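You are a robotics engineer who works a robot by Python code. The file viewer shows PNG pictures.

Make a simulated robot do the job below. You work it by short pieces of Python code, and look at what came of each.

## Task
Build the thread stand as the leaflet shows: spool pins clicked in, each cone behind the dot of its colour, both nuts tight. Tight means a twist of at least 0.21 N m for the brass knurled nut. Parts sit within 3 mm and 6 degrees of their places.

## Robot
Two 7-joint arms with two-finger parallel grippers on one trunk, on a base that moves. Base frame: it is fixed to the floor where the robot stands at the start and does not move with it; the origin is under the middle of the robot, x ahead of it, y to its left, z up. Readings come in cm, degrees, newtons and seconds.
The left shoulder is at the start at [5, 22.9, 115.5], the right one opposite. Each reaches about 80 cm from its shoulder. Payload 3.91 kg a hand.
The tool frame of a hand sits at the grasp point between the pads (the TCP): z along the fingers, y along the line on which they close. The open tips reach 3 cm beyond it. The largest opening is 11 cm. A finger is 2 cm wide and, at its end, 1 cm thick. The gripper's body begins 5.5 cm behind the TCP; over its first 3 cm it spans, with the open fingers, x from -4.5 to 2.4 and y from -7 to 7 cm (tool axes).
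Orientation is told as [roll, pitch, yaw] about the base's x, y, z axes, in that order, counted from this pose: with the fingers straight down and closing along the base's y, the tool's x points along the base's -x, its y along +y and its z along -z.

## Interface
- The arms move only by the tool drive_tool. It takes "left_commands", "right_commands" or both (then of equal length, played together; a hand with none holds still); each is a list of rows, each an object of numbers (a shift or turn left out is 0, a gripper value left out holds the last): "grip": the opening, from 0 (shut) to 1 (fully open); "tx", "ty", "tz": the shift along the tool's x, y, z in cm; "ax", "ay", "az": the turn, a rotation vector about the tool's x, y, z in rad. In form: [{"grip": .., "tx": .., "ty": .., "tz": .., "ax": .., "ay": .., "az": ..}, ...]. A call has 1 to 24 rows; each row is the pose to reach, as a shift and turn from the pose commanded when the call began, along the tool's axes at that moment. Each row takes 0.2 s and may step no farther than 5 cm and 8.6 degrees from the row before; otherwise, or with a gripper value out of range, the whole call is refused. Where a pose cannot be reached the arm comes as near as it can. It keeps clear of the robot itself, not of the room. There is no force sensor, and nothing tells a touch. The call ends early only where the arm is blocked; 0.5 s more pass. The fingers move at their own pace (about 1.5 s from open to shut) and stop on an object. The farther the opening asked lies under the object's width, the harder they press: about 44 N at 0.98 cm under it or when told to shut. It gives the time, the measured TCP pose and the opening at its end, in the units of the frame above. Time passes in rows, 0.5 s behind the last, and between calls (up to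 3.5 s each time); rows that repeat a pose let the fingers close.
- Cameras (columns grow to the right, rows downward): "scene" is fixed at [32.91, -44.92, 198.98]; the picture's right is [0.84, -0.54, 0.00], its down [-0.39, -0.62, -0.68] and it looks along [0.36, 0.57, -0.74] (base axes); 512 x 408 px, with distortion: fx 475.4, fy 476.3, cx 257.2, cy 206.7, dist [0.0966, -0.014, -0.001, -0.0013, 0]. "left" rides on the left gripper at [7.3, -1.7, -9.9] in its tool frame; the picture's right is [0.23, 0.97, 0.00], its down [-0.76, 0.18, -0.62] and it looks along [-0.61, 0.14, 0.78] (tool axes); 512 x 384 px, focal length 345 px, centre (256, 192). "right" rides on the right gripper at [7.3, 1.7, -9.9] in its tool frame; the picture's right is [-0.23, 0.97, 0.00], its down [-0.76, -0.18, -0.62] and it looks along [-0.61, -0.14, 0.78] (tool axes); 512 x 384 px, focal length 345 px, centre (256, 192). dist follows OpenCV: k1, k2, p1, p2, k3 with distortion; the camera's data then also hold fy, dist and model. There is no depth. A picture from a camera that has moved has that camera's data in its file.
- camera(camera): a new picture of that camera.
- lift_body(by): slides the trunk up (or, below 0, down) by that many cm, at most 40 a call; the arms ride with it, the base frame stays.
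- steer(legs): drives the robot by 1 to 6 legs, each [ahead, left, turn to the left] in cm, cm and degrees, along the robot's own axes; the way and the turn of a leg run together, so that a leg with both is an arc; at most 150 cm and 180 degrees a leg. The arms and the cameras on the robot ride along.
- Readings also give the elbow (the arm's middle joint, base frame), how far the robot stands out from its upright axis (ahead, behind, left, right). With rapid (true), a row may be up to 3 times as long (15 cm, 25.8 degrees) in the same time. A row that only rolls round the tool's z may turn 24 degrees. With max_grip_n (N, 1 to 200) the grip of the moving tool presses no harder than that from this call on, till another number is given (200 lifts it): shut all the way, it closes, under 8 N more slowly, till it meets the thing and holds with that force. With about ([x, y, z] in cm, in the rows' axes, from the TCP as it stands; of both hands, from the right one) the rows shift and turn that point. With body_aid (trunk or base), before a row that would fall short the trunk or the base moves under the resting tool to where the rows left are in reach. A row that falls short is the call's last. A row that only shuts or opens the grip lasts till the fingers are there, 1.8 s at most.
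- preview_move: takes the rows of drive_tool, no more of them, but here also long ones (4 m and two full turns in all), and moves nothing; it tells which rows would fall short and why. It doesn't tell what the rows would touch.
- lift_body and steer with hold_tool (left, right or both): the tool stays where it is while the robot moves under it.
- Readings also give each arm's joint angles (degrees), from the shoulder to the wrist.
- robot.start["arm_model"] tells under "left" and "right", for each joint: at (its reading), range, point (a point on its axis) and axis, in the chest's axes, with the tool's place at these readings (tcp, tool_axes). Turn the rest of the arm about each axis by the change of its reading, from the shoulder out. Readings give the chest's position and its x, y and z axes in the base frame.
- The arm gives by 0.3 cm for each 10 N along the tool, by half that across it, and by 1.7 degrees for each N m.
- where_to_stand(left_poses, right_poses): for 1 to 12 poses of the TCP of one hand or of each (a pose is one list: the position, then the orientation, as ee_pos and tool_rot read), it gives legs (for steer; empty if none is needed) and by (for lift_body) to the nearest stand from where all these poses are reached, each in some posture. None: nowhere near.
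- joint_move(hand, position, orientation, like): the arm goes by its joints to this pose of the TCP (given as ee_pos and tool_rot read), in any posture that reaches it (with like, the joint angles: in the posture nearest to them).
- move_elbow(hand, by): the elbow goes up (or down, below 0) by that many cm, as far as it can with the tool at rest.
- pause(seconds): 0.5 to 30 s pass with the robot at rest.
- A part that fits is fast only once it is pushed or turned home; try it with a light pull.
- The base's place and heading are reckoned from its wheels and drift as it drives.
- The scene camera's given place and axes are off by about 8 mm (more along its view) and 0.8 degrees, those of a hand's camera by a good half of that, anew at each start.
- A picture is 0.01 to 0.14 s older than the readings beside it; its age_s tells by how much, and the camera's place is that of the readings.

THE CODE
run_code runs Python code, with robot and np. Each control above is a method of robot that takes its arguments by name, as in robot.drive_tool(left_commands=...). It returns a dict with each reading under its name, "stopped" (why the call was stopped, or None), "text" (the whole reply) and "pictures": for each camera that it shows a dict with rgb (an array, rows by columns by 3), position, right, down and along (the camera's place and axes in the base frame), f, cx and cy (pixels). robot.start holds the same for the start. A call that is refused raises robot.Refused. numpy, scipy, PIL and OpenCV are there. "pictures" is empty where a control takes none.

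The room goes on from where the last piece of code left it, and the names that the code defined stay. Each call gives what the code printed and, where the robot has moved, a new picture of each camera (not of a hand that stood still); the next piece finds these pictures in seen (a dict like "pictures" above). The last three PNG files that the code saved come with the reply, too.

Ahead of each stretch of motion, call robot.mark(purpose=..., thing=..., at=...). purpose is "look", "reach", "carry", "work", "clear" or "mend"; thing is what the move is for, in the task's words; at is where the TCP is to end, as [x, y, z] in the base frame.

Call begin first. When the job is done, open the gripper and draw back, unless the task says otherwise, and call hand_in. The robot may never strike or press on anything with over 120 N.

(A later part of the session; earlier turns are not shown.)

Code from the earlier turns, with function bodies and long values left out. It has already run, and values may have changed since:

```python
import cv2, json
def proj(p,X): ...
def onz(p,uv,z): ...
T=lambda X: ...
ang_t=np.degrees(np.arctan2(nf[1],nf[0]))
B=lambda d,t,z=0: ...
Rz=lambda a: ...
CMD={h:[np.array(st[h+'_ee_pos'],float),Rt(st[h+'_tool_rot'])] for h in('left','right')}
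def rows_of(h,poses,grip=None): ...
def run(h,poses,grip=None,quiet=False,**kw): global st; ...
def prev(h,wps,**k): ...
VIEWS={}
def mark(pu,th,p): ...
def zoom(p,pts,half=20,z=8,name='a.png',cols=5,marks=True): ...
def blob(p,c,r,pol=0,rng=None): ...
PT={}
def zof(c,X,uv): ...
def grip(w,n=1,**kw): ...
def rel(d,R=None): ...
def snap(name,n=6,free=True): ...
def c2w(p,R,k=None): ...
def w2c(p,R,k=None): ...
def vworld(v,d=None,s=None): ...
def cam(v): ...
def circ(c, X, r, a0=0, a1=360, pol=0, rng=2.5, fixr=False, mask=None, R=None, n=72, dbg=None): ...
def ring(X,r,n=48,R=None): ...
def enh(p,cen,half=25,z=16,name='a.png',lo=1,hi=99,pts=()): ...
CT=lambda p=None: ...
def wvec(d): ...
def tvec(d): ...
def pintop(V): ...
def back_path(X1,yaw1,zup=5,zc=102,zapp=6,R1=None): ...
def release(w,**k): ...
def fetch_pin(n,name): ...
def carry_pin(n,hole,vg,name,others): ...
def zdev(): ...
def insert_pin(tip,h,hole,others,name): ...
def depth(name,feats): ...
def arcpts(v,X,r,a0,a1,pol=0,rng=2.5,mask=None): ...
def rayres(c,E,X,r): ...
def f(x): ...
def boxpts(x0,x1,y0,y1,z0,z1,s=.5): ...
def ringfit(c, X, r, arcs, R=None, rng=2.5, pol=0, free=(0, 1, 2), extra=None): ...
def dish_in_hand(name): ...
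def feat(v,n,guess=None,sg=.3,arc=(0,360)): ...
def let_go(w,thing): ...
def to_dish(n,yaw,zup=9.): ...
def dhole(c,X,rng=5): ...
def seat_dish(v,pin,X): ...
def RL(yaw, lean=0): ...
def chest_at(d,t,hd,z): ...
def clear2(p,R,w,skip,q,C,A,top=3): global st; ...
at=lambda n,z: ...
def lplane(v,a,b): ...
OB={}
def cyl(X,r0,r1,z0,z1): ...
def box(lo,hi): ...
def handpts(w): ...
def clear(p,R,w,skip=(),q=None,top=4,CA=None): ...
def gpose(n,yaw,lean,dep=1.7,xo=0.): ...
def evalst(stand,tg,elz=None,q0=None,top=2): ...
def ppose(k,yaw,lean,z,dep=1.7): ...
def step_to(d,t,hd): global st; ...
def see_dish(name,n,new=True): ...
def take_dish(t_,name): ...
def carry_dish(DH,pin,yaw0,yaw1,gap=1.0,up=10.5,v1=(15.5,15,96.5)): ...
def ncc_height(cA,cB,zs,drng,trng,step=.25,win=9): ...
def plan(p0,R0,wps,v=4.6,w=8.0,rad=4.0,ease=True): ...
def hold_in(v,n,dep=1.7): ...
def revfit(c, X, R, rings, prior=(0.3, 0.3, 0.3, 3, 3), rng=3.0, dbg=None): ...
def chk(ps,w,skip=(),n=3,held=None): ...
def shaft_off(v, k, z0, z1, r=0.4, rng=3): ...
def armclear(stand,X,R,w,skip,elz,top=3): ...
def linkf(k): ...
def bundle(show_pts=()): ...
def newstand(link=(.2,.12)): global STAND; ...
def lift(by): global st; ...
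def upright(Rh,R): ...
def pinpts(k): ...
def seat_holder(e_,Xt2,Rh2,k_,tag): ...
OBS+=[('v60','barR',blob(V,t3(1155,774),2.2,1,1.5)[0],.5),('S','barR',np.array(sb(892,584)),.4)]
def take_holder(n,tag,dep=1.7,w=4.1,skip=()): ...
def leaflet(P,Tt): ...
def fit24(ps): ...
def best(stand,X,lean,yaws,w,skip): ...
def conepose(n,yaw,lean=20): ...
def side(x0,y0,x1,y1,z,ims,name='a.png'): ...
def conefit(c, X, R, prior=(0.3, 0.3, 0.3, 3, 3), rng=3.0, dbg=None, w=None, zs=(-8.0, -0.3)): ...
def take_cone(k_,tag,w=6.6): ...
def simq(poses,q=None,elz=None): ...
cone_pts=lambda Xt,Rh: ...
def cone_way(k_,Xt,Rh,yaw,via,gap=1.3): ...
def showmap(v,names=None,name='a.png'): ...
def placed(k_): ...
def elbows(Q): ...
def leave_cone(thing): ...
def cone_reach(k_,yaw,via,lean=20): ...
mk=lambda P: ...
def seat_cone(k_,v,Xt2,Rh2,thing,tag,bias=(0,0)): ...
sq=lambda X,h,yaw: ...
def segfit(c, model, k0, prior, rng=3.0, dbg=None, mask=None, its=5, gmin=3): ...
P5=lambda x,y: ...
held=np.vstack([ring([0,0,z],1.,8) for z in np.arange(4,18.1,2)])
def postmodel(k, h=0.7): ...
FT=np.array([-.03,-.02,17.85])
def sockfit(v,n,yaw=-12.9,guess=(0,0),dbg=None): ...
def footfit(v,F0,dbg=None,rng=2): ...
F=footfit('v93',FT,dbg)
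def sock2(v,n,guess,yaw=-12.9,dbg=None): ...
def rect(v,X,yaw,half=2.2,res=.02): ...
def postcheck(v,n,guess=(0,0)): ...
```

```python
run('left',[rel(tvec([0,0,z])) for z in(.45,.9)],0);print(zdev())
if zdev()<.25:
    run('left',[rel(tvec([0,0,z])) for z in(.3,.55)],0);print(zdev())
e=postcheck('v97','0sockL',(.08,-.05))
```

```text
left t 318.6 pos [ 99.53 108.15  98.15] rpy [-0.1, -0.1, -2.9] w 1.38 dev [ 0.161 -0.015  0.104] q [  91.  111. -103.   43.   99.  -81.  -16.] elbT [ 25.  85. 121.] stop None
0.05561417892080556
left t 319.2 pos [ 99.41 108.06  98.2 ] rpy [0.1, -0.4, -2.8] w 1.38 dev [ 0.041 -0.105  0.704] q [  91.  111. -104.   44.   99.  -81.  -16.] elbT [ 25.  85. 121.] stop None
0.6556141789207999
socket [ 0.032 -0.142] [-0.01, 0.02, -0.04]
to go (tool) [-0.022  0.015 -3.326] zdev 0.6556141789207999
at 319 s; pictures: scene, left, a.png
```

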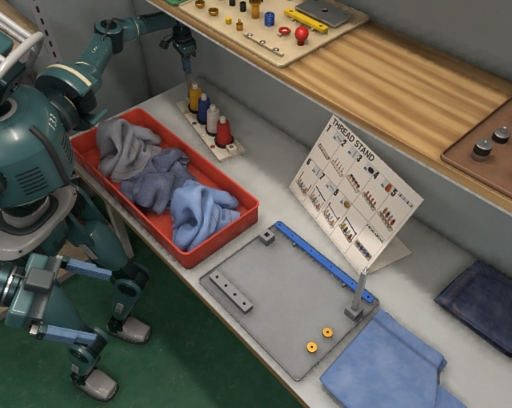

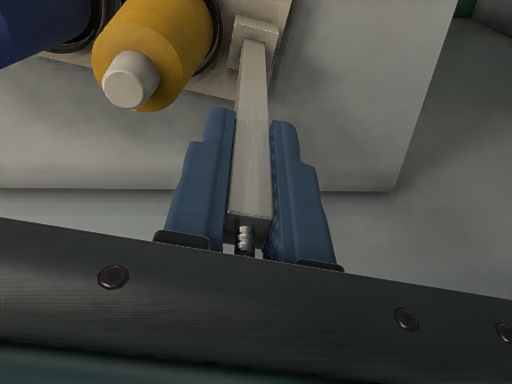

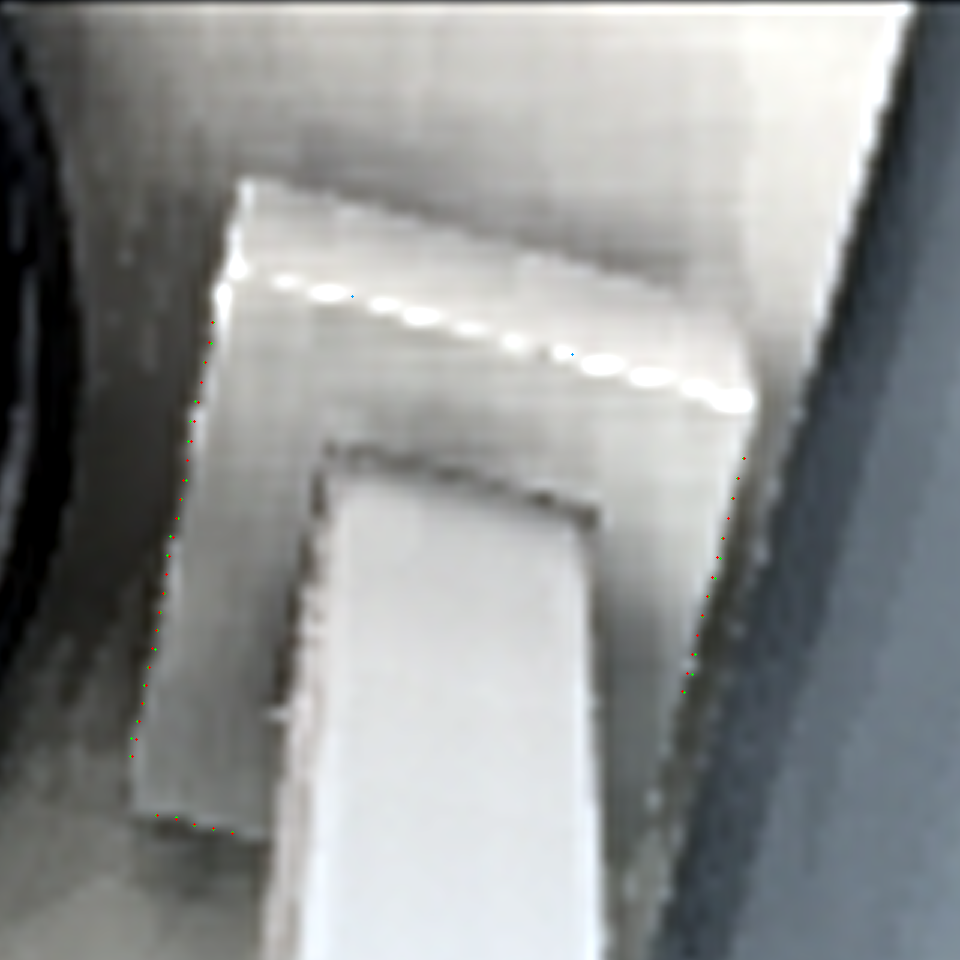

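```python
mark('clear','left post',CMD['left'][0]+[0,0,8.3])
ps=[rel([0,0,.6]),rel([0,0,.6])]+[rel([0,0,z]) for z in(1.6,4,6.5,7.9,8.3)]
run('left',ps,[0,3.6]+[4.]*5,max_grip_n=30)
V=snap('v98',10);c=cam('v98');showmap('v98',name='b.png')
enh(V,(256,85),half=85,z=6,pts=[proj(c,sq(at('0sockL',100.75),.7,-12.9)),proj(c,sq(PT['0sockL'],1.498,-12.9)),proj(c,ring(at('0sockL',102.65),.2,12))])
```

```text
left t 321.4 pos [ 99.58 108.22 105.87] rpy [-0.3, 0.0, -2.6] w 3.97 dev [0.211 0.055 0.074] q [ 81. 112. -83.  44.  93. -92. -16.] elbT [ 24.  85. 124.] stop None
0sockL [254.6  22.2]
topy [173.3  19.6]
at 321 s; pictures: scene, left, b.png, a.png
```

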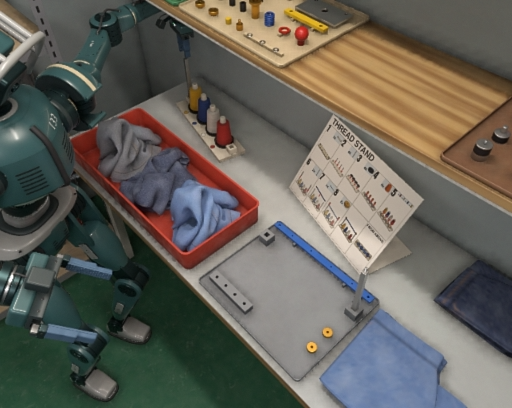

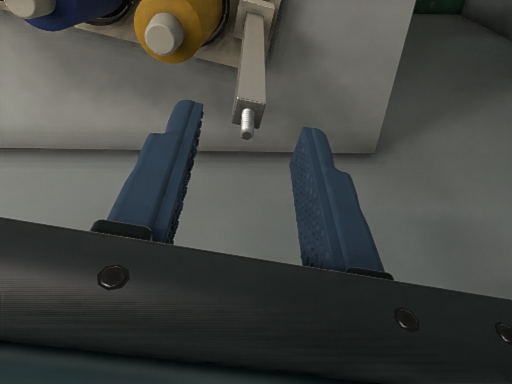

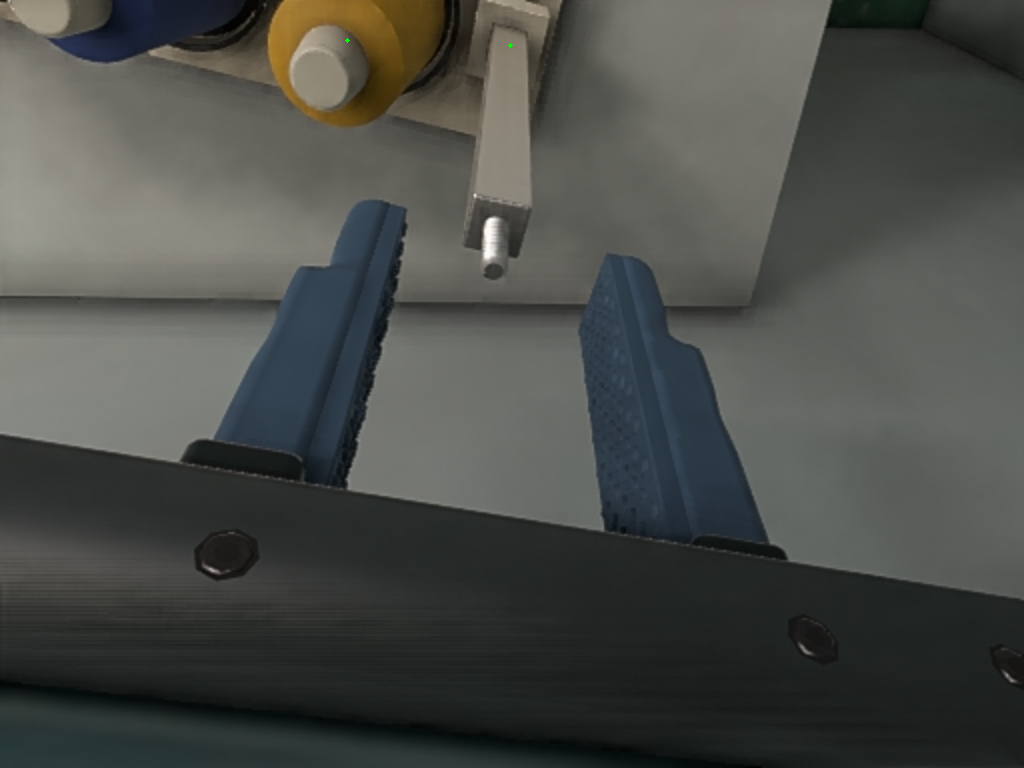

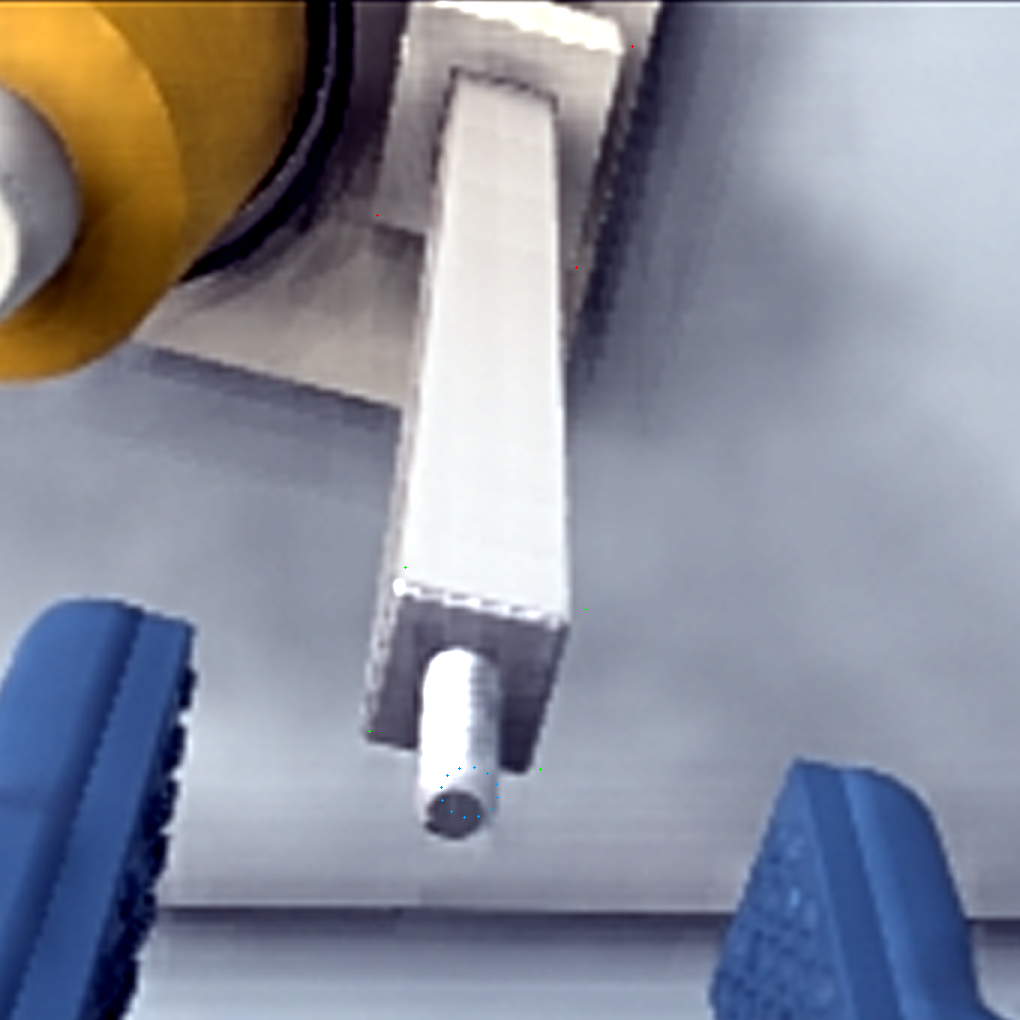

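```python
for v,g in(('v93',(.0,-.147)),('v96',(.1,-.03)),('v98',(.03,-.06))):
    Sx=sock2(v,'0sockL',g);OBS.append((v,'0sockL',proj(cam(v),Sx),.35))
bundle(['0sockL'])
def topfit(v,X0,yaw,dbg=None,zs=100.75):
    c=cam(v);Ry=Rz(yaw+ang_t)
    def m(k):
        P=lambda a,b:np.array([X0[0],X0[1],zs+k[2]])+Ry@[k[0]+a,k[1]+b,0];h=k[3]
        return [(P(.55,h),P(-.55,h)),(P(h,-.62),P(h,-.3)),(P(h,.45),P(h,.62)),(P(-h,-.55),P(-h,.55))]
    k,r=segfit(c,m,[0,0,0,.7],[.3,.3,.001,.02],dbg=dbg,rng=2.5);print('shoulder',k.round(3),r);return np.array([X0[0],X0[1],zs])+Ry@[k[0],k[1],0]
c=cam('v98');dbg=[];Sx=sock2('v98','0sockL',(0,0));Sh=topfit('v98',Sx,-12.9,dbg)
X,r,e,m=circ(c,onz(c,(171+454/6,815/6),102.8),.2,rng=2.,dbg=dbg);print('tip r',r,e,'z if on the axis',zof(c,np.array([Sx[0],Sx[1],102.8]),proj(c,X)),'shoulder z if on the axis',zof(c,np.array([Sx[0],Sx[1],100.8]),proj(c,Sh)),'side',Rz(12.9-ang_t)@(X-Sx))
enh(V,(248,118),half=30,z=14,pts=dbg)
for v in('v93','v96','v98'):
    c=cam(v);a,r1,e1,_=circ(c,at('0hy',93.06),.87,rng=5);b,r2,e2,_=circ(c,at('0hy',90.7),2.25,rng=5);print(v,'top',T(a)-T(at('0hy',93.06)),round(r1,3),'shoulder',T(b)-T(at('0hy',90.7)),round(r2,3),round(e2,2))
```

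```text
socket [ 0.003 -0.147] [-0.02, 0.03, -0.01]
socket [ 0.107 -0.028] [-0.0, 0.02, 0.0]
socket [ 0.086 -0.09 ] [-0.01, -0.04, -0.03]
chi2 305 nobs 225 m [-0.15   0.325  0.169  0.13  -0.385 -0.43 ] big [('v58', 'topy', array([2.6, 0.8]))]
stand [-0.096  0.482 -0.017  0.114] G [ 0.051  0.043  0.074 -0.046  0.024 -0.044]
0sockL [54.119 89.194 83.715] [0.06  0.048 0.054]
socket [ 0.002 -0.   ] [-0.0, -0.06, -0.02]
shoulder [ 0.054  0.036 -0.     0.638] [0.01, -0.0, 0.07, 0.0]
tip r 0.1976675841021949 0.09117115654400673 z if on the axis 102.83613230291834 shoulder z if on the axis 100.86979640631665 side [ 0.024 -0.015 19.085]
v93 top [ 0.165 -0.038  0.   ] 0.899 shoulder [0.209 0.006 0.   ] 2.245 0.1
v96 top [ 0.185 -0.008  0.   ] 0.899 shoulder [0.225 0.039 0.   ] 2.244 0.13
v98 top [ 0.173 -0.042  0.   ] 0.906 shoulder [0.212 0.012 0.   ] 2.247 0.07
at 321 s; pictures: a.png
```

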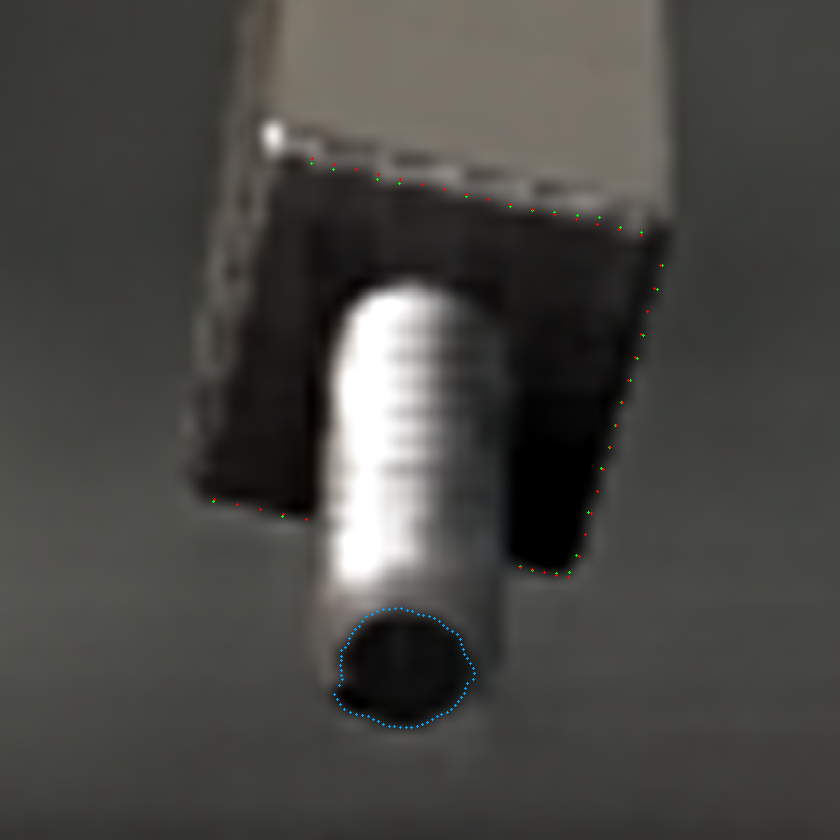

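```python
def postOB(n,X):OB[n]=cyl(X,1.0,1.0,80,100.85);OB[n+'_t']=cyl(X,.3,.3,80,102.85)
postOB('pL',PT['0sockL']);PT['studL']=at('0sockL',102.85)
p,R=c2w(*CMD['left'])
wp=[w2c(p+B(-5,.5,1.2)-B(0,0),R),w2c(B(36,62,106),RL(-10,0)),w2c(B(27,36,107.5),RL(-4,0)),w2c(B(26.5,17.5,108),RL(0,0))]
ps=plan(*CMD['left'],wp,rad=3);Q=chk(ps,4.,n=4);prev('left',wp);print(np.array(elbows(Q[::3])).tolist())
print(armclear((-21.3,30,-65.4,122),B(27.4,-19.1,98.2),RL(0,0),1.4,['postR','blockR'],119,2),armclear((-21.3,30,-65.4,122),B(27.4,-19.1,105),RL(0,0),1.4,['postR','blockR'],119,2))
```

```text
21 rows; end q [  89.   34.  -78.   64.   84. -100.   95.] maxj4 121 min room [((1.9, 'fing', 'pL_t'), 0), ((2.8, 'fore', 'strip'), 1), ((2.8, 'fore', 'strip'), 2), ((2.8, 'fore', 'strip'), 3)]
21 rows
every row is in reach
[[22.0, 88.0, 124.0], [17.0, 91.0, 125.0], [19.0, 90.0, 125.0], [25.0, 85.0, 124.0], [31.0, 74.0, 122.0], [32.0, 60.0, 121.0], [28.0, 49.0, 122.0]]
([(12.0, 'wrist', 'strip'), (12.6, 'fing', 'jeans')], array([ 84.,  15., -86.,  28.,  85., -87.,  79.]), np.float64(0.0)) ([(5.5, 'wrist', 'strip'), (6.3, 'wrist', 'shelf')], array([ 84.,  14., -59.,  30.,  61., -99.,  78.]), np.float64(0.0))
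at 321 s; pictures: scene
```

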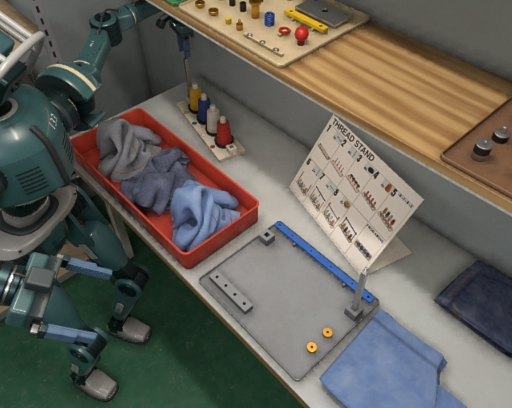

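```python
wp=[w2c(p+B(-6,.8,-.2)-B(0,0),R),w2c(B(36,62,103.5),RL(-10,0)),w2c(B(26.5,36,106),RL(-4,0)),w2c(B(26,17.5,108),RL(0,0))]
ps=plan(*CMD['left'],wp,rad=3);Q=chk(ps,4.,n=3)
mark('reach','right post',B(27.4,-19.1,98.2));run('left',ps,4.)
step_to(-21.3,29.3,-65)
V=snap('v99');c=cam('v99');print(T(vworld('v99')[0]));showmap('v99',['nut1','nut2','barR','b1','b2','b3','b4'])
```

```text
21 rows; end q [ 91.  34. -82.  65.  87. -98.  96.] maxj4 121 min room [((1.9, 'fing', 'pL_t'), 0), ((3.8, 'fore', 'strip'), 1), ((4.0, 'fore', 'strip'), 2)]
left t 326.7 pos [ 84.36  32.69 107.96] rpy [0.2, -0.2, 10.2] w 3.97 dev [-0.057  0.128  0.041] q [  90.   34.  -79.   66.   85. -100.   96.] elbT [ 27.  47. 122.] stop None
base [-21.402  28.894   0.   ] -65.37193286445074 None
left t 328.6 pos [ 90.02   2.52 107.9 ] rpy [0.3, -0.1, 10.2] w 3.97 dev [0. 0. 0.] q [  90.   34.  -79.   66.   85. -100.   96.] elbT [ 27.  16. 122.] stop None
[ 26.141 -13.125 107.843]
barR [178.4  74.3]
b1 [436.7 135.2]
b2 [373.2 120.2]
b3 [305.7 104.4]
b4 [233.9  87.4]
at 329 s; pictures: scene, right, left, a.png
```

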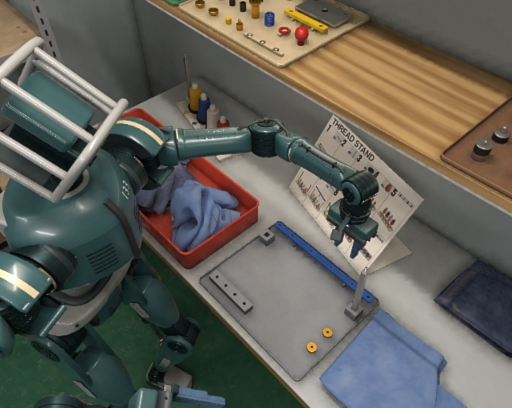

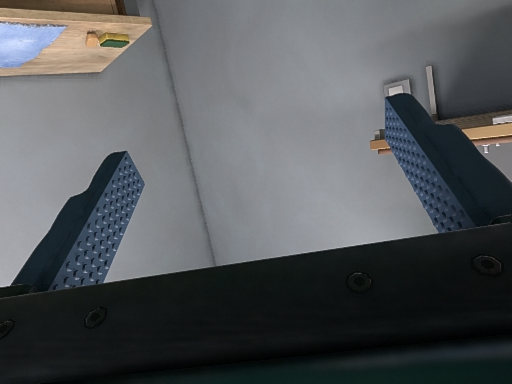

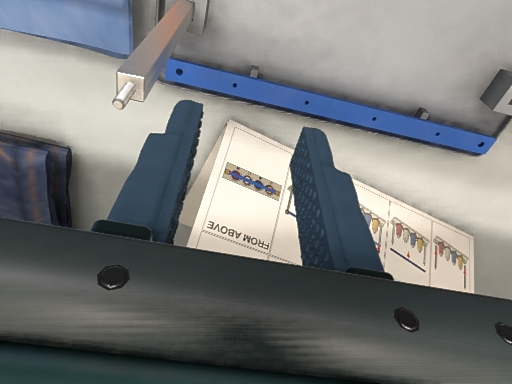

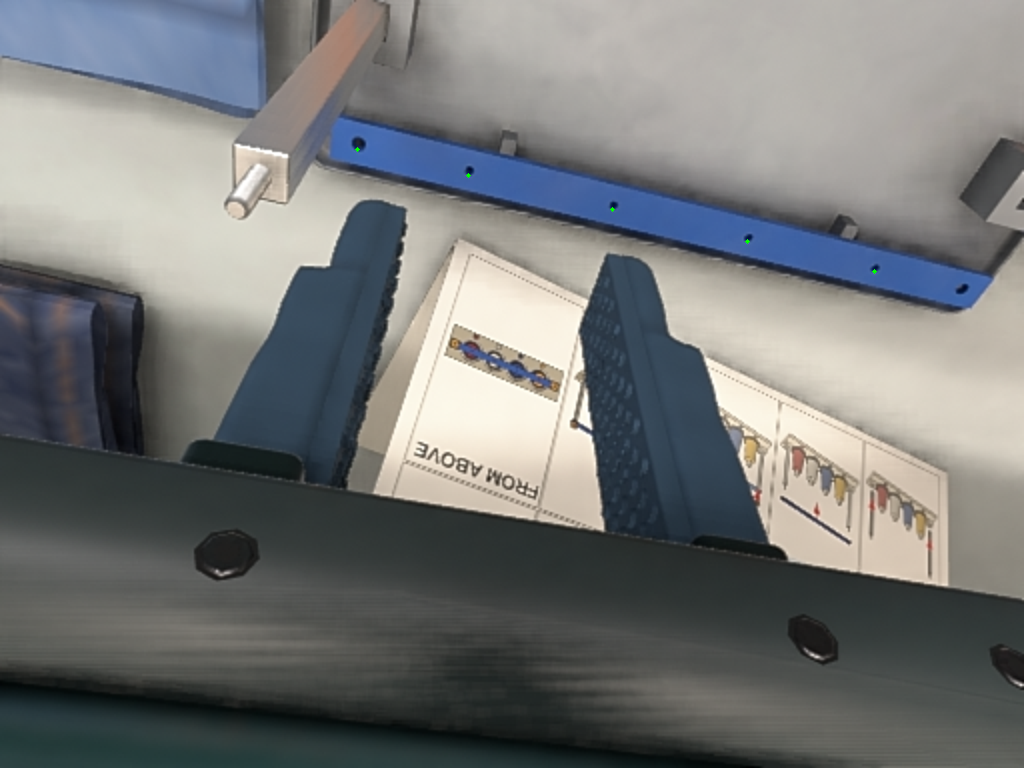

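```python
c=cam('v99')
for n,g,r in(('barR',(179,71.7),.36),('b4',(234.5,85),.2),('b3',(306.2,102.2),.2),('b2',(373.8,118.5),.2),('b1',(437.3,133.7),.2),('barL',(480.6,143.9),.36)):
    uv,rr=blob(VIEWS['v99'],g,r*10.5,pol=1);print(n,uv.round(2),round(rr,2),T(onz(c,uv,82.37)),T(PT[n]));OBS.append(('v99',n,uv,.35))
bundle(['barR','b4','b3','b2','b1','barL'])
c=cam('v99');dbg=[];X,r,e,m=circ(c,onz(c,(118,104.3),102.85),.2,rng=2.,dbg=dbg);print('tip',T(X),r,e)
Sh=topfit('v99',X,0,dbg,100.85);print(T(Sh));PR=X.copy()
enh(V,(135,85),half=35,z=12,pts=dbg);zoom(V,[(179,71.7),(234.5,85),(480.6,143.9)],half=12,z=14,name='b.png',marks=False)
```

```text
barR [179.36  71.98] 3.3 [ 33.243 -19.163  82.37 ] [ 33.518 -19.239  82.358]
b4 [234.84  85.34] 1.92 [ 33.283 -13.359  82.37 ] [ 33.531 -13.409  82.358]
b3 [306.86 102.68] 1.77 [33.34  -5.373 82.37 ] [33.558 -5.425 82.358]
b2 [374.28 118.95] 1.73 [33.399  2.61  82.37 ] [33.578  2.571 82.357]
b1 [437.63 134.16] 1.65 [33.45  10.599 82.37 ] [33.609 10.58  82.357]
barL [481.3  144.73] 2.34 [33.497 16.412 82.37 ] [33.622 16.418 82.357]
chi2 308 nobs 231 m [-0.152  0.323  0.167  0.131 -0.38  -0.445] big [('v58', 'topy', array([2.6, 0.8]))]
stand [ 0.228  0.441 -0.009  0.274] G [-0.018 -0.02  -0.018 -0.026 -0.009  0.053]
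barR [ 33.504 -19.226  82.358] [0.089 0.057 0.06 ]
b4 [ 33.524 -13.402  82.357] [0.079 0.053 0.06 ]
b3 [33.55  -5.415 82.358] [0.073 0.05  0.06 ]
b2 [33.573  2.578 82.357] [0.064 0.046 0.06 ]
b1 [33.602 10.585 82.357] [0.06  0.049 0.061]
barL [33.623 16.416 82.356] [0.057 0.05  0.059]
tip [ 27.399 -19.143 102.85 ] 0.22002808313874858 0.2509192527133204
shoulder [-0.017 -0.041  0.     0.702] [0.09, -0.86, 0.69, 0.01]
[ 27.382 -19.184 100.85 ]
at 329 s; pictures: a.png, b.png
```

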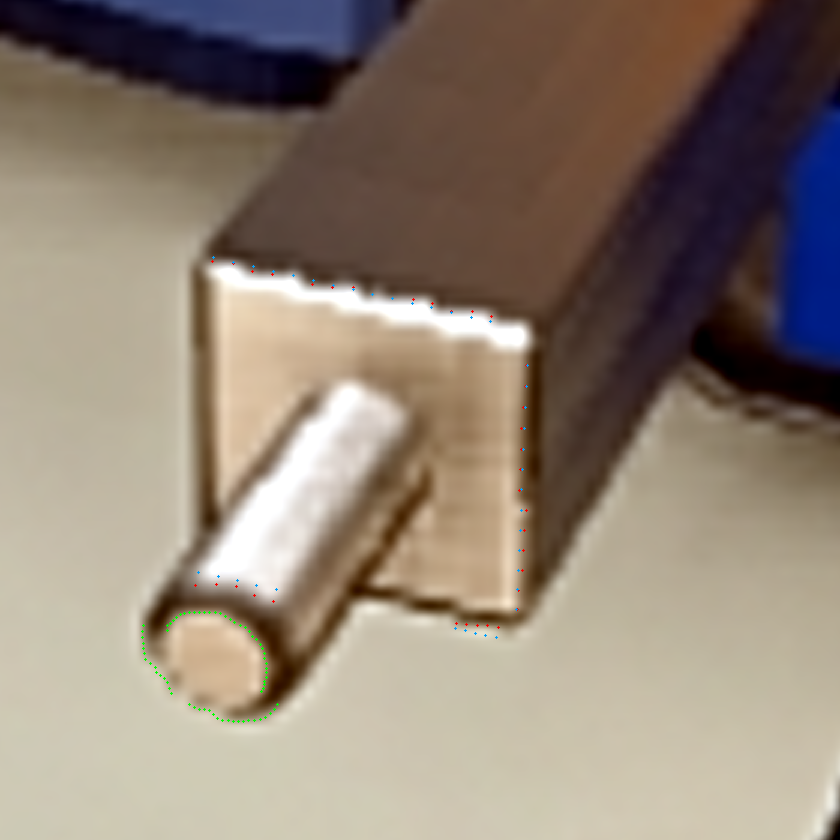

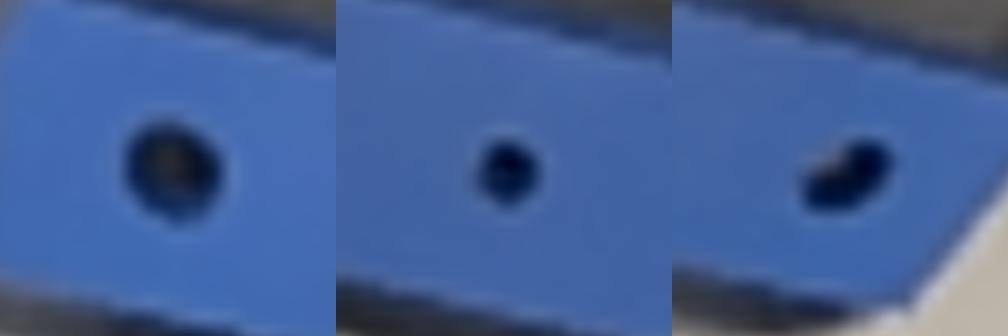

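```python
p,R=vworld('v99');R0=RL(0,0);cw=c2w(*CMD['left'])[0];off=cw-p;off[2]=0;print(off)
P=lambda d_,t_,z_:w2c(B(d_,t_,z_)+off*.5,R0)
ps=[P(26.5,-14.8,107.9),P(27.1,-17.7,107.8),P(27.39,-19.0,107.2),P(27.39,-19.16,105.6),P(27.39,-19.16,103),P(27.39,-19.16,100.4),P(27.39,-19.16,98.8),P(27.39,-19.16,98.2)]
run('left',ps,[4.4,4.4,4.4,4.4,4.,3.4,3.,3.])
grip(0,max_grip_n=30)
V=snap('v100',free=False);c=cam('v100');print(T(vworld('v100')[0]))
enh(V,(256,130),half=130,z=4,pts=[proj(c,sq(B(27.39,-19.16,100.85),.7,0)),proj(c,sq(B(27.39,-19.16,83.2),.77,0))])
OB.pop('postR');p,R=c2w(*CMD['left']);Rs=RL(-12.9,0);tgt=PT['0sock']+[0,0,.9]-Rs@FT
ps=[w2c(p+[0,0,z],R) for z in(.9,2.6,4.4)]
wp=[w2c(B(28.5,-16,104),R),w2c(B(38,14,104),RL(-6,0)),w2c(tgt+B(-1,-5,1.5)-B(0,0),Rs),(*w2c(tgt,Rs),.55)]
ps+=plan(*ps[-1],wp,v=4.7,rad=3);chk(ps[3:],1.4,held=held,n=4)
print(robot.preview_move(left_commands=rows_of('left',ps[1::2]))['text'])
```

```text
[0.004 0.004 0.   ]
left t 331.2 pos [92.05 -2.98 98.41] rpy [0.1, 0.0, 10.2] w 3.04 dev [-0.017  0.189  0.186] q [ 82.  19. -79.  37.  79. -89.  83.] elbT [ 21.  10. 118.] stop None
left t 332.4 pos [92.05 -3.03 98.41] rpy [0.0, 0.1, 10.2] w 1.36 dev [-0.017  0.139  0.186] q [ 82.  19. -79.  37.  79. -89.  83.] elbT [ 21.  10. 118.] stop None
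[ 27.474 -19.017  98.337]
20 rows; end q [ 82. 129. -91.  81.  96. -84.   3.] maxj4 107 min room [((1.9, 'held', 'pdr'), 19), ((2.2, 'held', 'blockR'), 0), ((2.2, 'held', 'pdr'), 18), ((3.1, 'held', 'pdr'), 17)]
every row is in reach
at 332 s; pictures: scene, left, a.png
```

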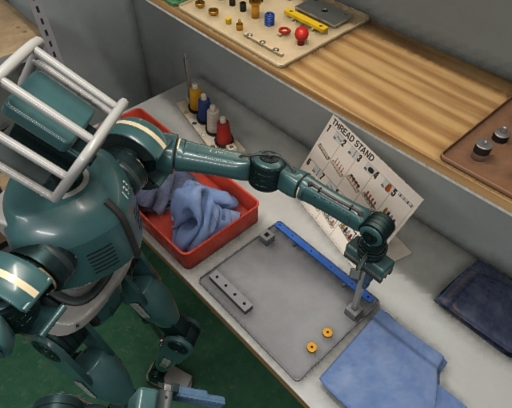

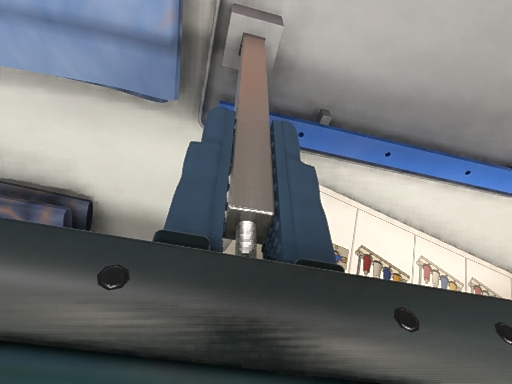

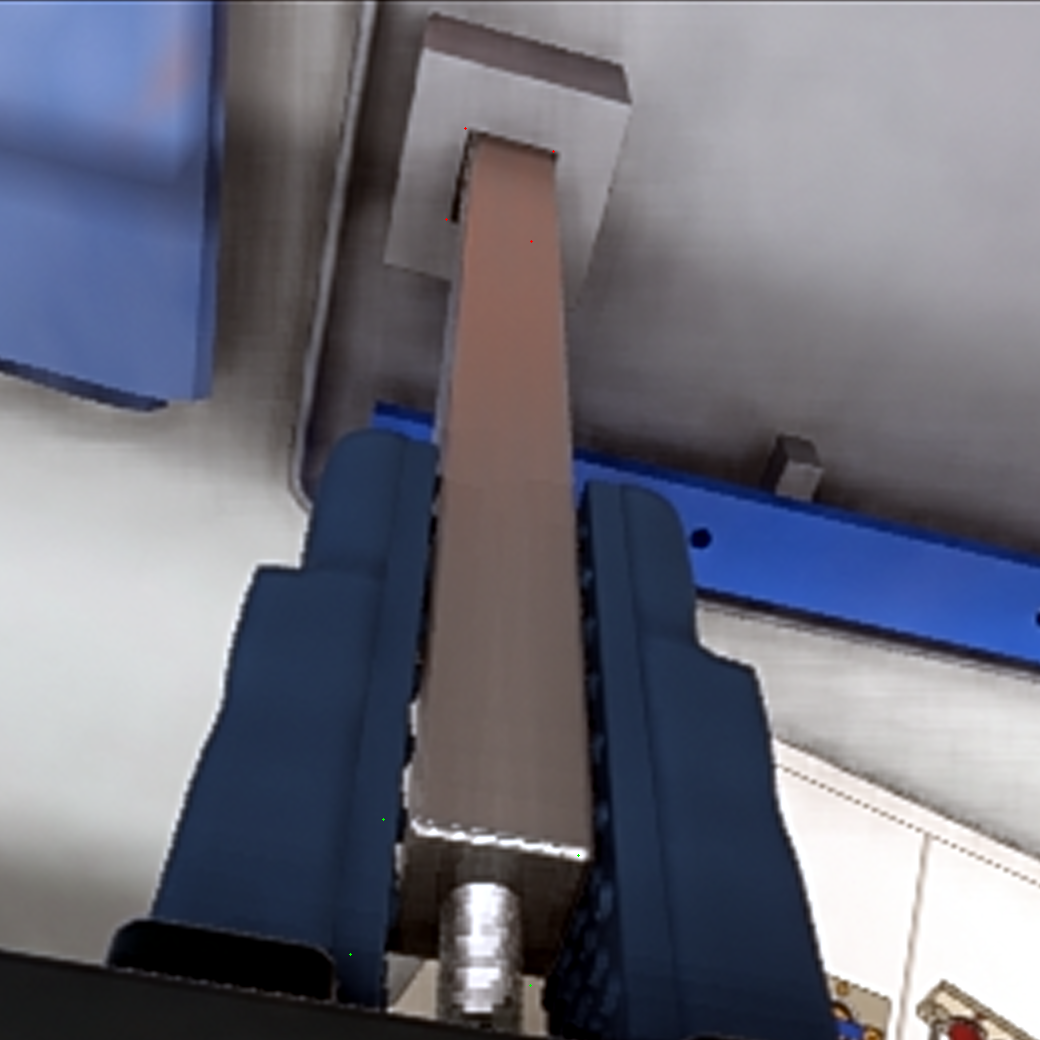

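```python
FT=np.array([.02,-.02,18.0]);tgt=PT['0sock']+[0,0,.9]-Rs@FT
ps=[w2c(p+[0,0,z],R) for z in(.9,2.6,4.4)]
wp=[w2c(B(28.5,-16,104.1),R),w2c(B(38,14,104.1),RL(-6,0)),w2c(tgt+B(-1,-5,1.5)-B(0,0),Rs),(*w2c(tgt,Rs),.55)]
ps+=plan(*ps[-1],wp,v=4.7,rad=3);print(len(ps))
mark('carry','right post',at('0sock',98.4));run('left',ps,0)
V=snap('v101',10);c=cam('v101');p,R=vworld('v101')
showmap('v101',name='b.png')
enh(V,(256,40),half=40,z=12,pts=[proj(c,sq(PT['0sock'],.745,-12.9)),proj(c,sq(PT['0sock'],1.498,-12.9)),proj(c,sq(p+R@FT,.7,-12.9))])
```

```text
23
left t 337.5 pos [ 97.65  72.66 102.73] rpy [0.1, -0.2, -2.8] w 1.36 dev [-0.163  0.038  0.053] q [ 83. 130. -90.  82.  95. -85.   4.] elbT [ 17.  61. 124.] stop None
0c3 [218.2  75.6]
0dw [434.    4.8]
0hr [317.7  43.4]
0hw [402.8  65.9]
0sock [251.2  33.1]
0si0 [239.9  40.4]
0si1 [244.1  20.4]
0si2 [262.9  25.4]
0si3 [258.2  45.2]
0so0 [229.1  47.7]
0so1 [236.1   7.3]
0so2 [274.6  17.9]
0so3 [264.9  56.5]
0hb [481.6  86.8]
topw [436.5 101.9]
topr [332.5  75.3]
at 337 s; pictures: scene, left, b.png, a.png
```

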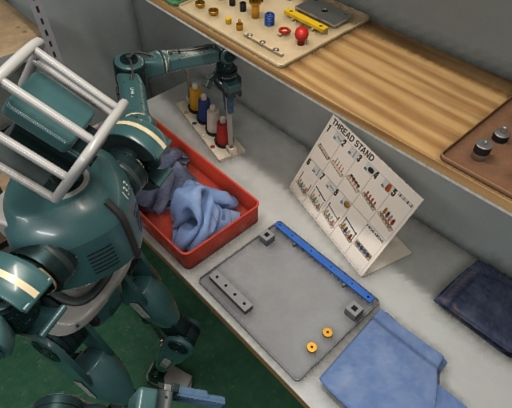

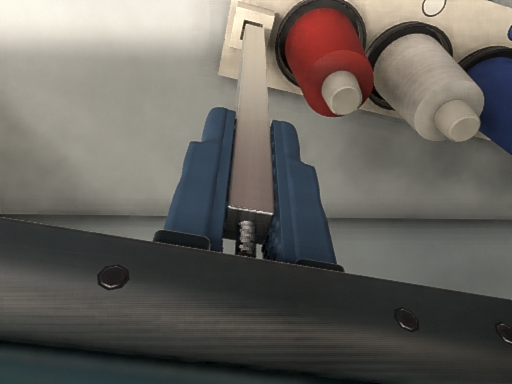

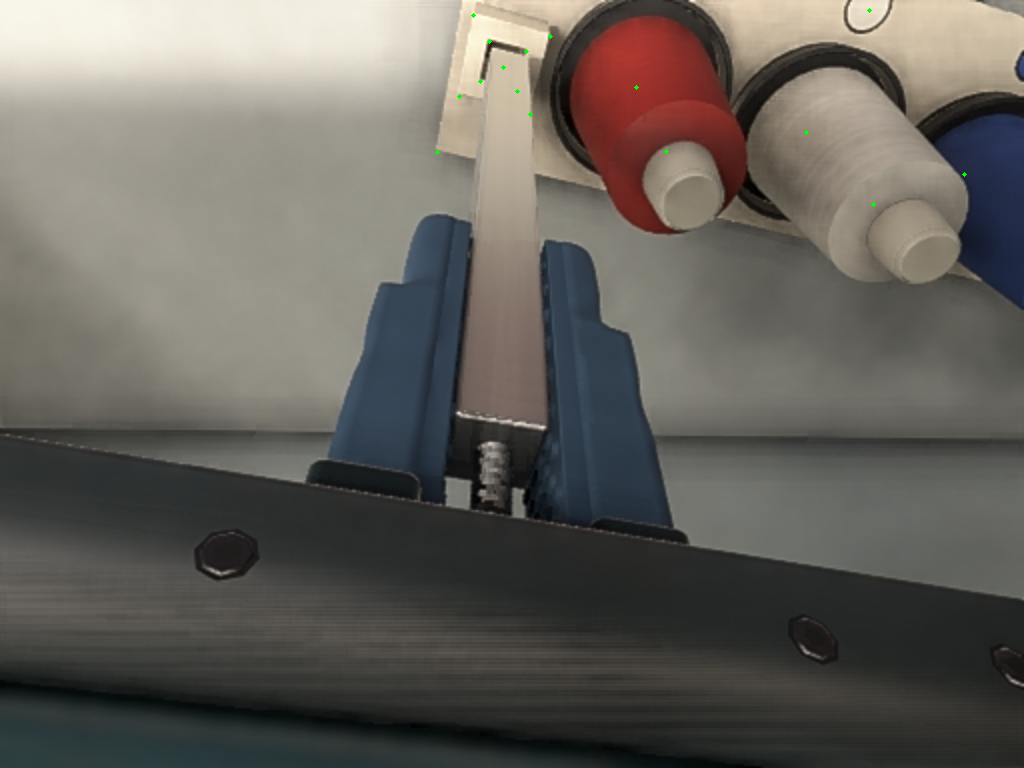

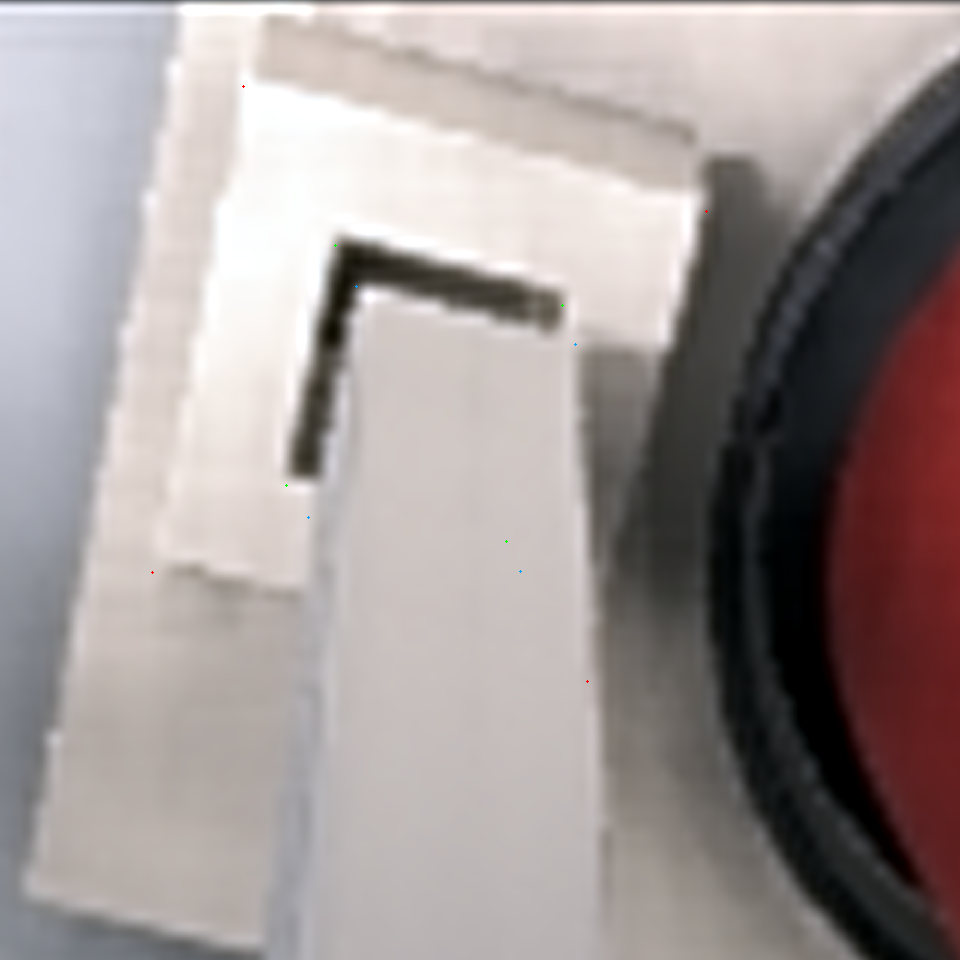

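```python
dbg=[];c=cam('v101');Ry=Rz(-12.9+ang_t)
def m(k):
    P=lambda a,b:PT['0sock']+Ry@[k[0],k[1],0]+Rz(-12.9+ang_t+k[2])@[a,b,0];h,H=k[3],k[4]
    return [(P(-h,-.6),P(-h,.45)),(P(-.6,-h),P(.6,-h)),(P(-1.2,-H),P(1.2,-H)),(P(-1.3,H),P(-.55,H)),(P(H,-1.3),P(H,-.75)),(P(-H,-1.3),P(-H,1.3))]
k,r=segfit(c,m,[-.05,0,0,.745,1.47],[.3,.3,1,.03,.05],dbg=dbg,rng=1.8);print(k.round(3),r);Sx=PT['0sock']+Ry@[k[0],k[1],0]
def m2(k):
    Fq=np.array([k[0],k[1],18.]);P=lambda f,sx,sy:Fq*f+.695*np.array([sx,sy,0])
    return [(P(1,1,-.75),P(1,1,.6)),(P(.985,1,1),P(.6,1,1)),(P(1,.7,-1),P(1,-.5,-1))]
k,r=segfit(CT(V),m2,[.02,-.02],[.3,.3],dbg=dbg,rng=1.8);print(k.round(3),r);F=np.array([k[0],k[1],18.])
p,R=vworld('v101');e=R.T@(Sx-(p+R@F));print('to go',e,'axis',R[:,2],'yaw',np.degrees(np.arctan2(-R[1,0],-R[0,0]))-ang_t)
enh(V,(256,40),half=40,z=12,pts=dbg)
```

```text
[-0.079 -0.015 -0.44   0.736  1.484] [-0.08, -0.05, -0.02, 0.07, 0.11, -0.01]
[ 0.064 -0.009] [-0.02, 0.05, -0.06]
to go [-0.038 -0.139  0.995] axis [ 0.002  0.001 -1.   ] yaw -12.779911432116108
at 337 s; pictures: a.png
```

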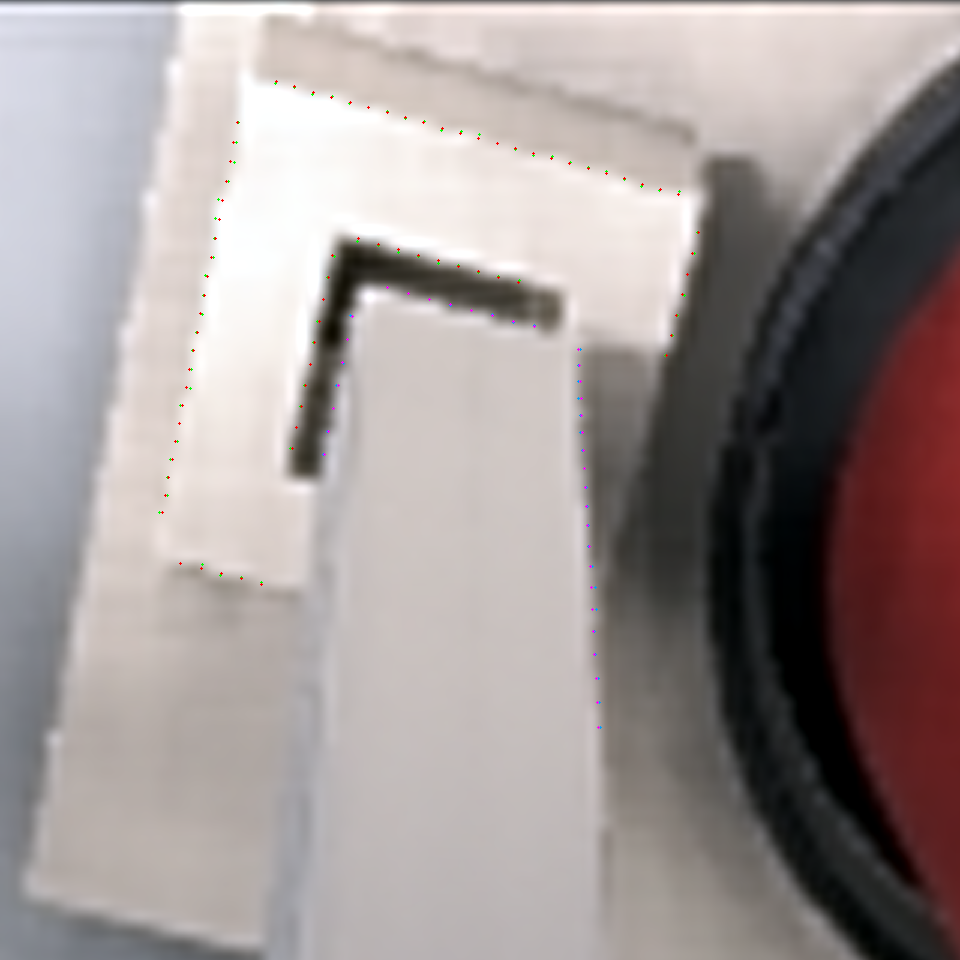

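```python
OBS.append(('v101','0sock',proj(c,Sx),.3))
run('left',[rel(tvec([-.038,-.135,.5])),rel(tvec([-.038,-.135,.75]))],0)
def sock3(v,guess,dbg=None):
    c=cam(v)
    def m(k):
        P=lambda a,b:PT['0sock']+Ry@[k[0],k[1],0]+Rz(-13.3+ang_t)@[a,b,0];H=1.484
        return [(P(-1.2,-H),P(1.2,-H)),(P(-1.3,H),P(-.55,H)),(P(H,-1.3),P(H,-.75)),(P(-H,-1.3),P(-H,1.3))]
    k,r=segfit(c,m,guess,[.3,.3],dbg=dbg,rng=2.2);print(k.round(3),r);return PT['0sock']+Ry@[k[0],k[1],0]
def postcheck(v,guess=(-.05,0)):
    V=snap(v,10,free=False);dbg=[];Sx=sock3(v,guess,dbg=dbg);p,R=vworld(v);e=Sx-(p+R@F);print('to go (tool)',R.T@e,'zdev',zdev())
    enh(V,(256,40),half=40,z=12,pts=dbg+[proj(CT(V),[F+[.7,.7,0],F+[.7,-.7,0]])]);return R.T@e
e=postcheck('v102')
```

```text
left t 338.3 pos [ 97.8   72.68 101.92] rpy [0.1, -0.2, -2.8] w 1.36 dev [-0.043  0.194 -0.007] q [ 83. 130. -91.  82.  95. -84.   4.] elbT [ 17.  61. 124.] stop None
[0.098 0.093] [-0.09, 0.19, 0.28, -0.03]
to go (tool) [-0.014 -0.009  0.248] zdev 0.0406401588634111
at 338 s; pictures: scene, left, a.png
```

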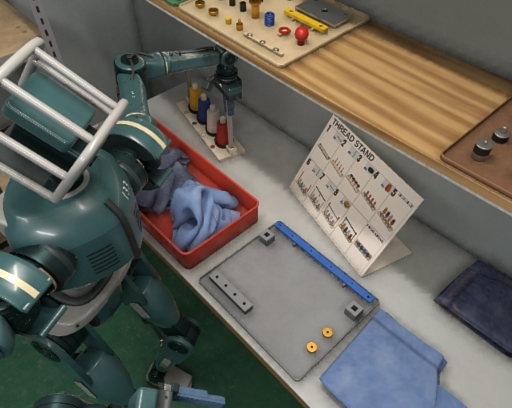

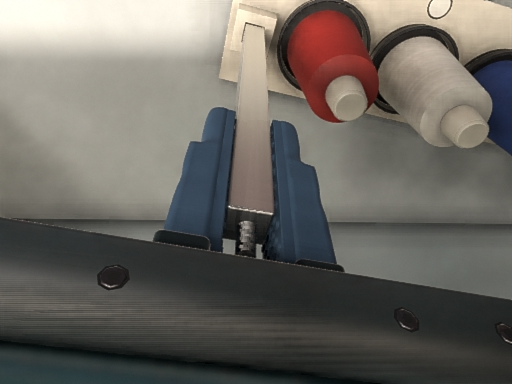

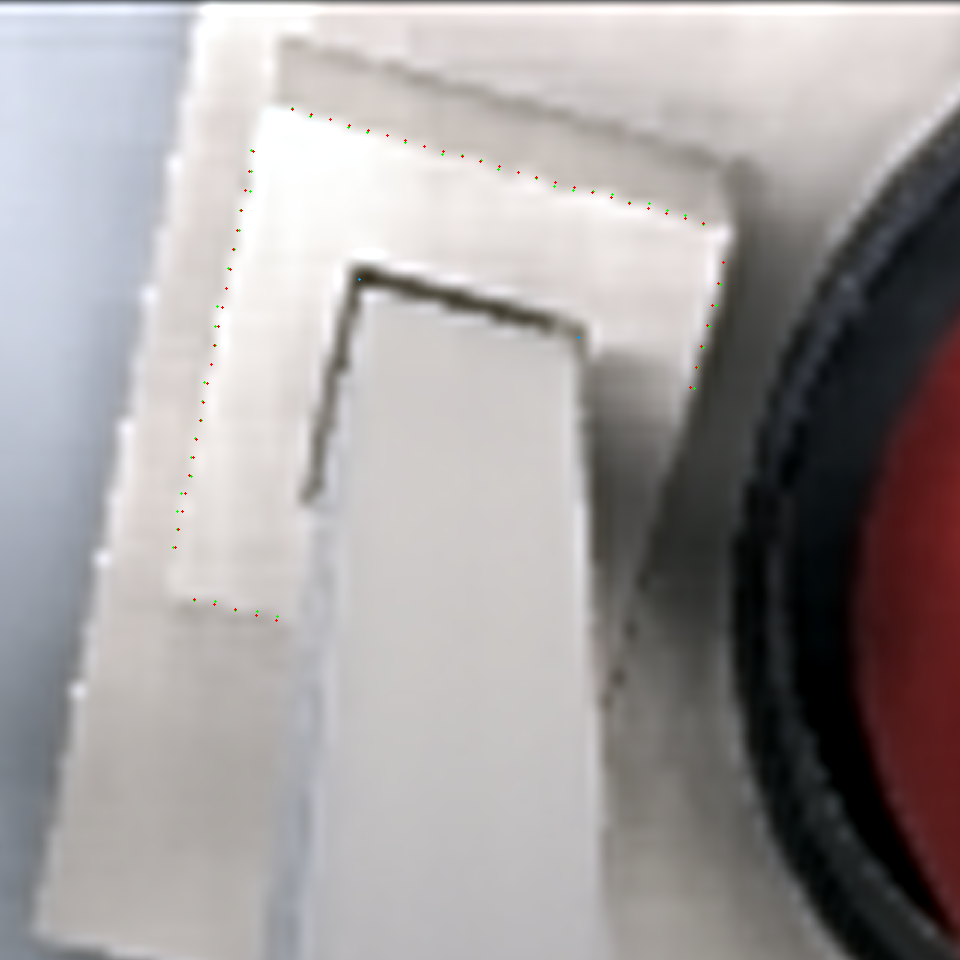

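```python
OBS.append(('v102','0sock',proj(cam('v102'),sock3('v102',(.09,.09))),.3))
mark('work','right post',CMD['left'][0]-[0,0,3.6])
run('left',[rel(tvec([-.01,-.01,z])) for z in(.25,.6,.9)],0);print(zdev())
if zdev()<.3:
    run('left',[rel(tvec([0,0,z])) for z in(.6,1.5,2.3,2.8,3.1)],0)
e=postcheck('v103',(0,0))
```

```text
[0.099 0.093] [-0.09, 0.19, 0.28, -0.03]
left t 339.3 pos [ 97.59  72.57 101.04] rpy [0.1, -0.2, -2.8] w 1.36 dev [-0.263  0.094  0.013] q [ 84. 130. -93.  82.  95. -83.   4.] elbT [ 17.  61. 124.] stop None
0.06064015886340712
left t 340.5 pos [97.62 72.57 98.2 ] rpy [0.2, -0.3, -2.8] w 1.36 dev [-0.232  0.093  0.273] q [ 86. 129. -98.  81.  94. -79.   4.] elbT [ 17.  61. 123.] stop None
[-0.04   0.079] [-0.05, 0.07, -0.02, -0.02]
to go (tool) [ 0.02  -0.003 -3.477] zdev 0.32064015886341224
at 340 s; pictures: scene, left, a.png
```

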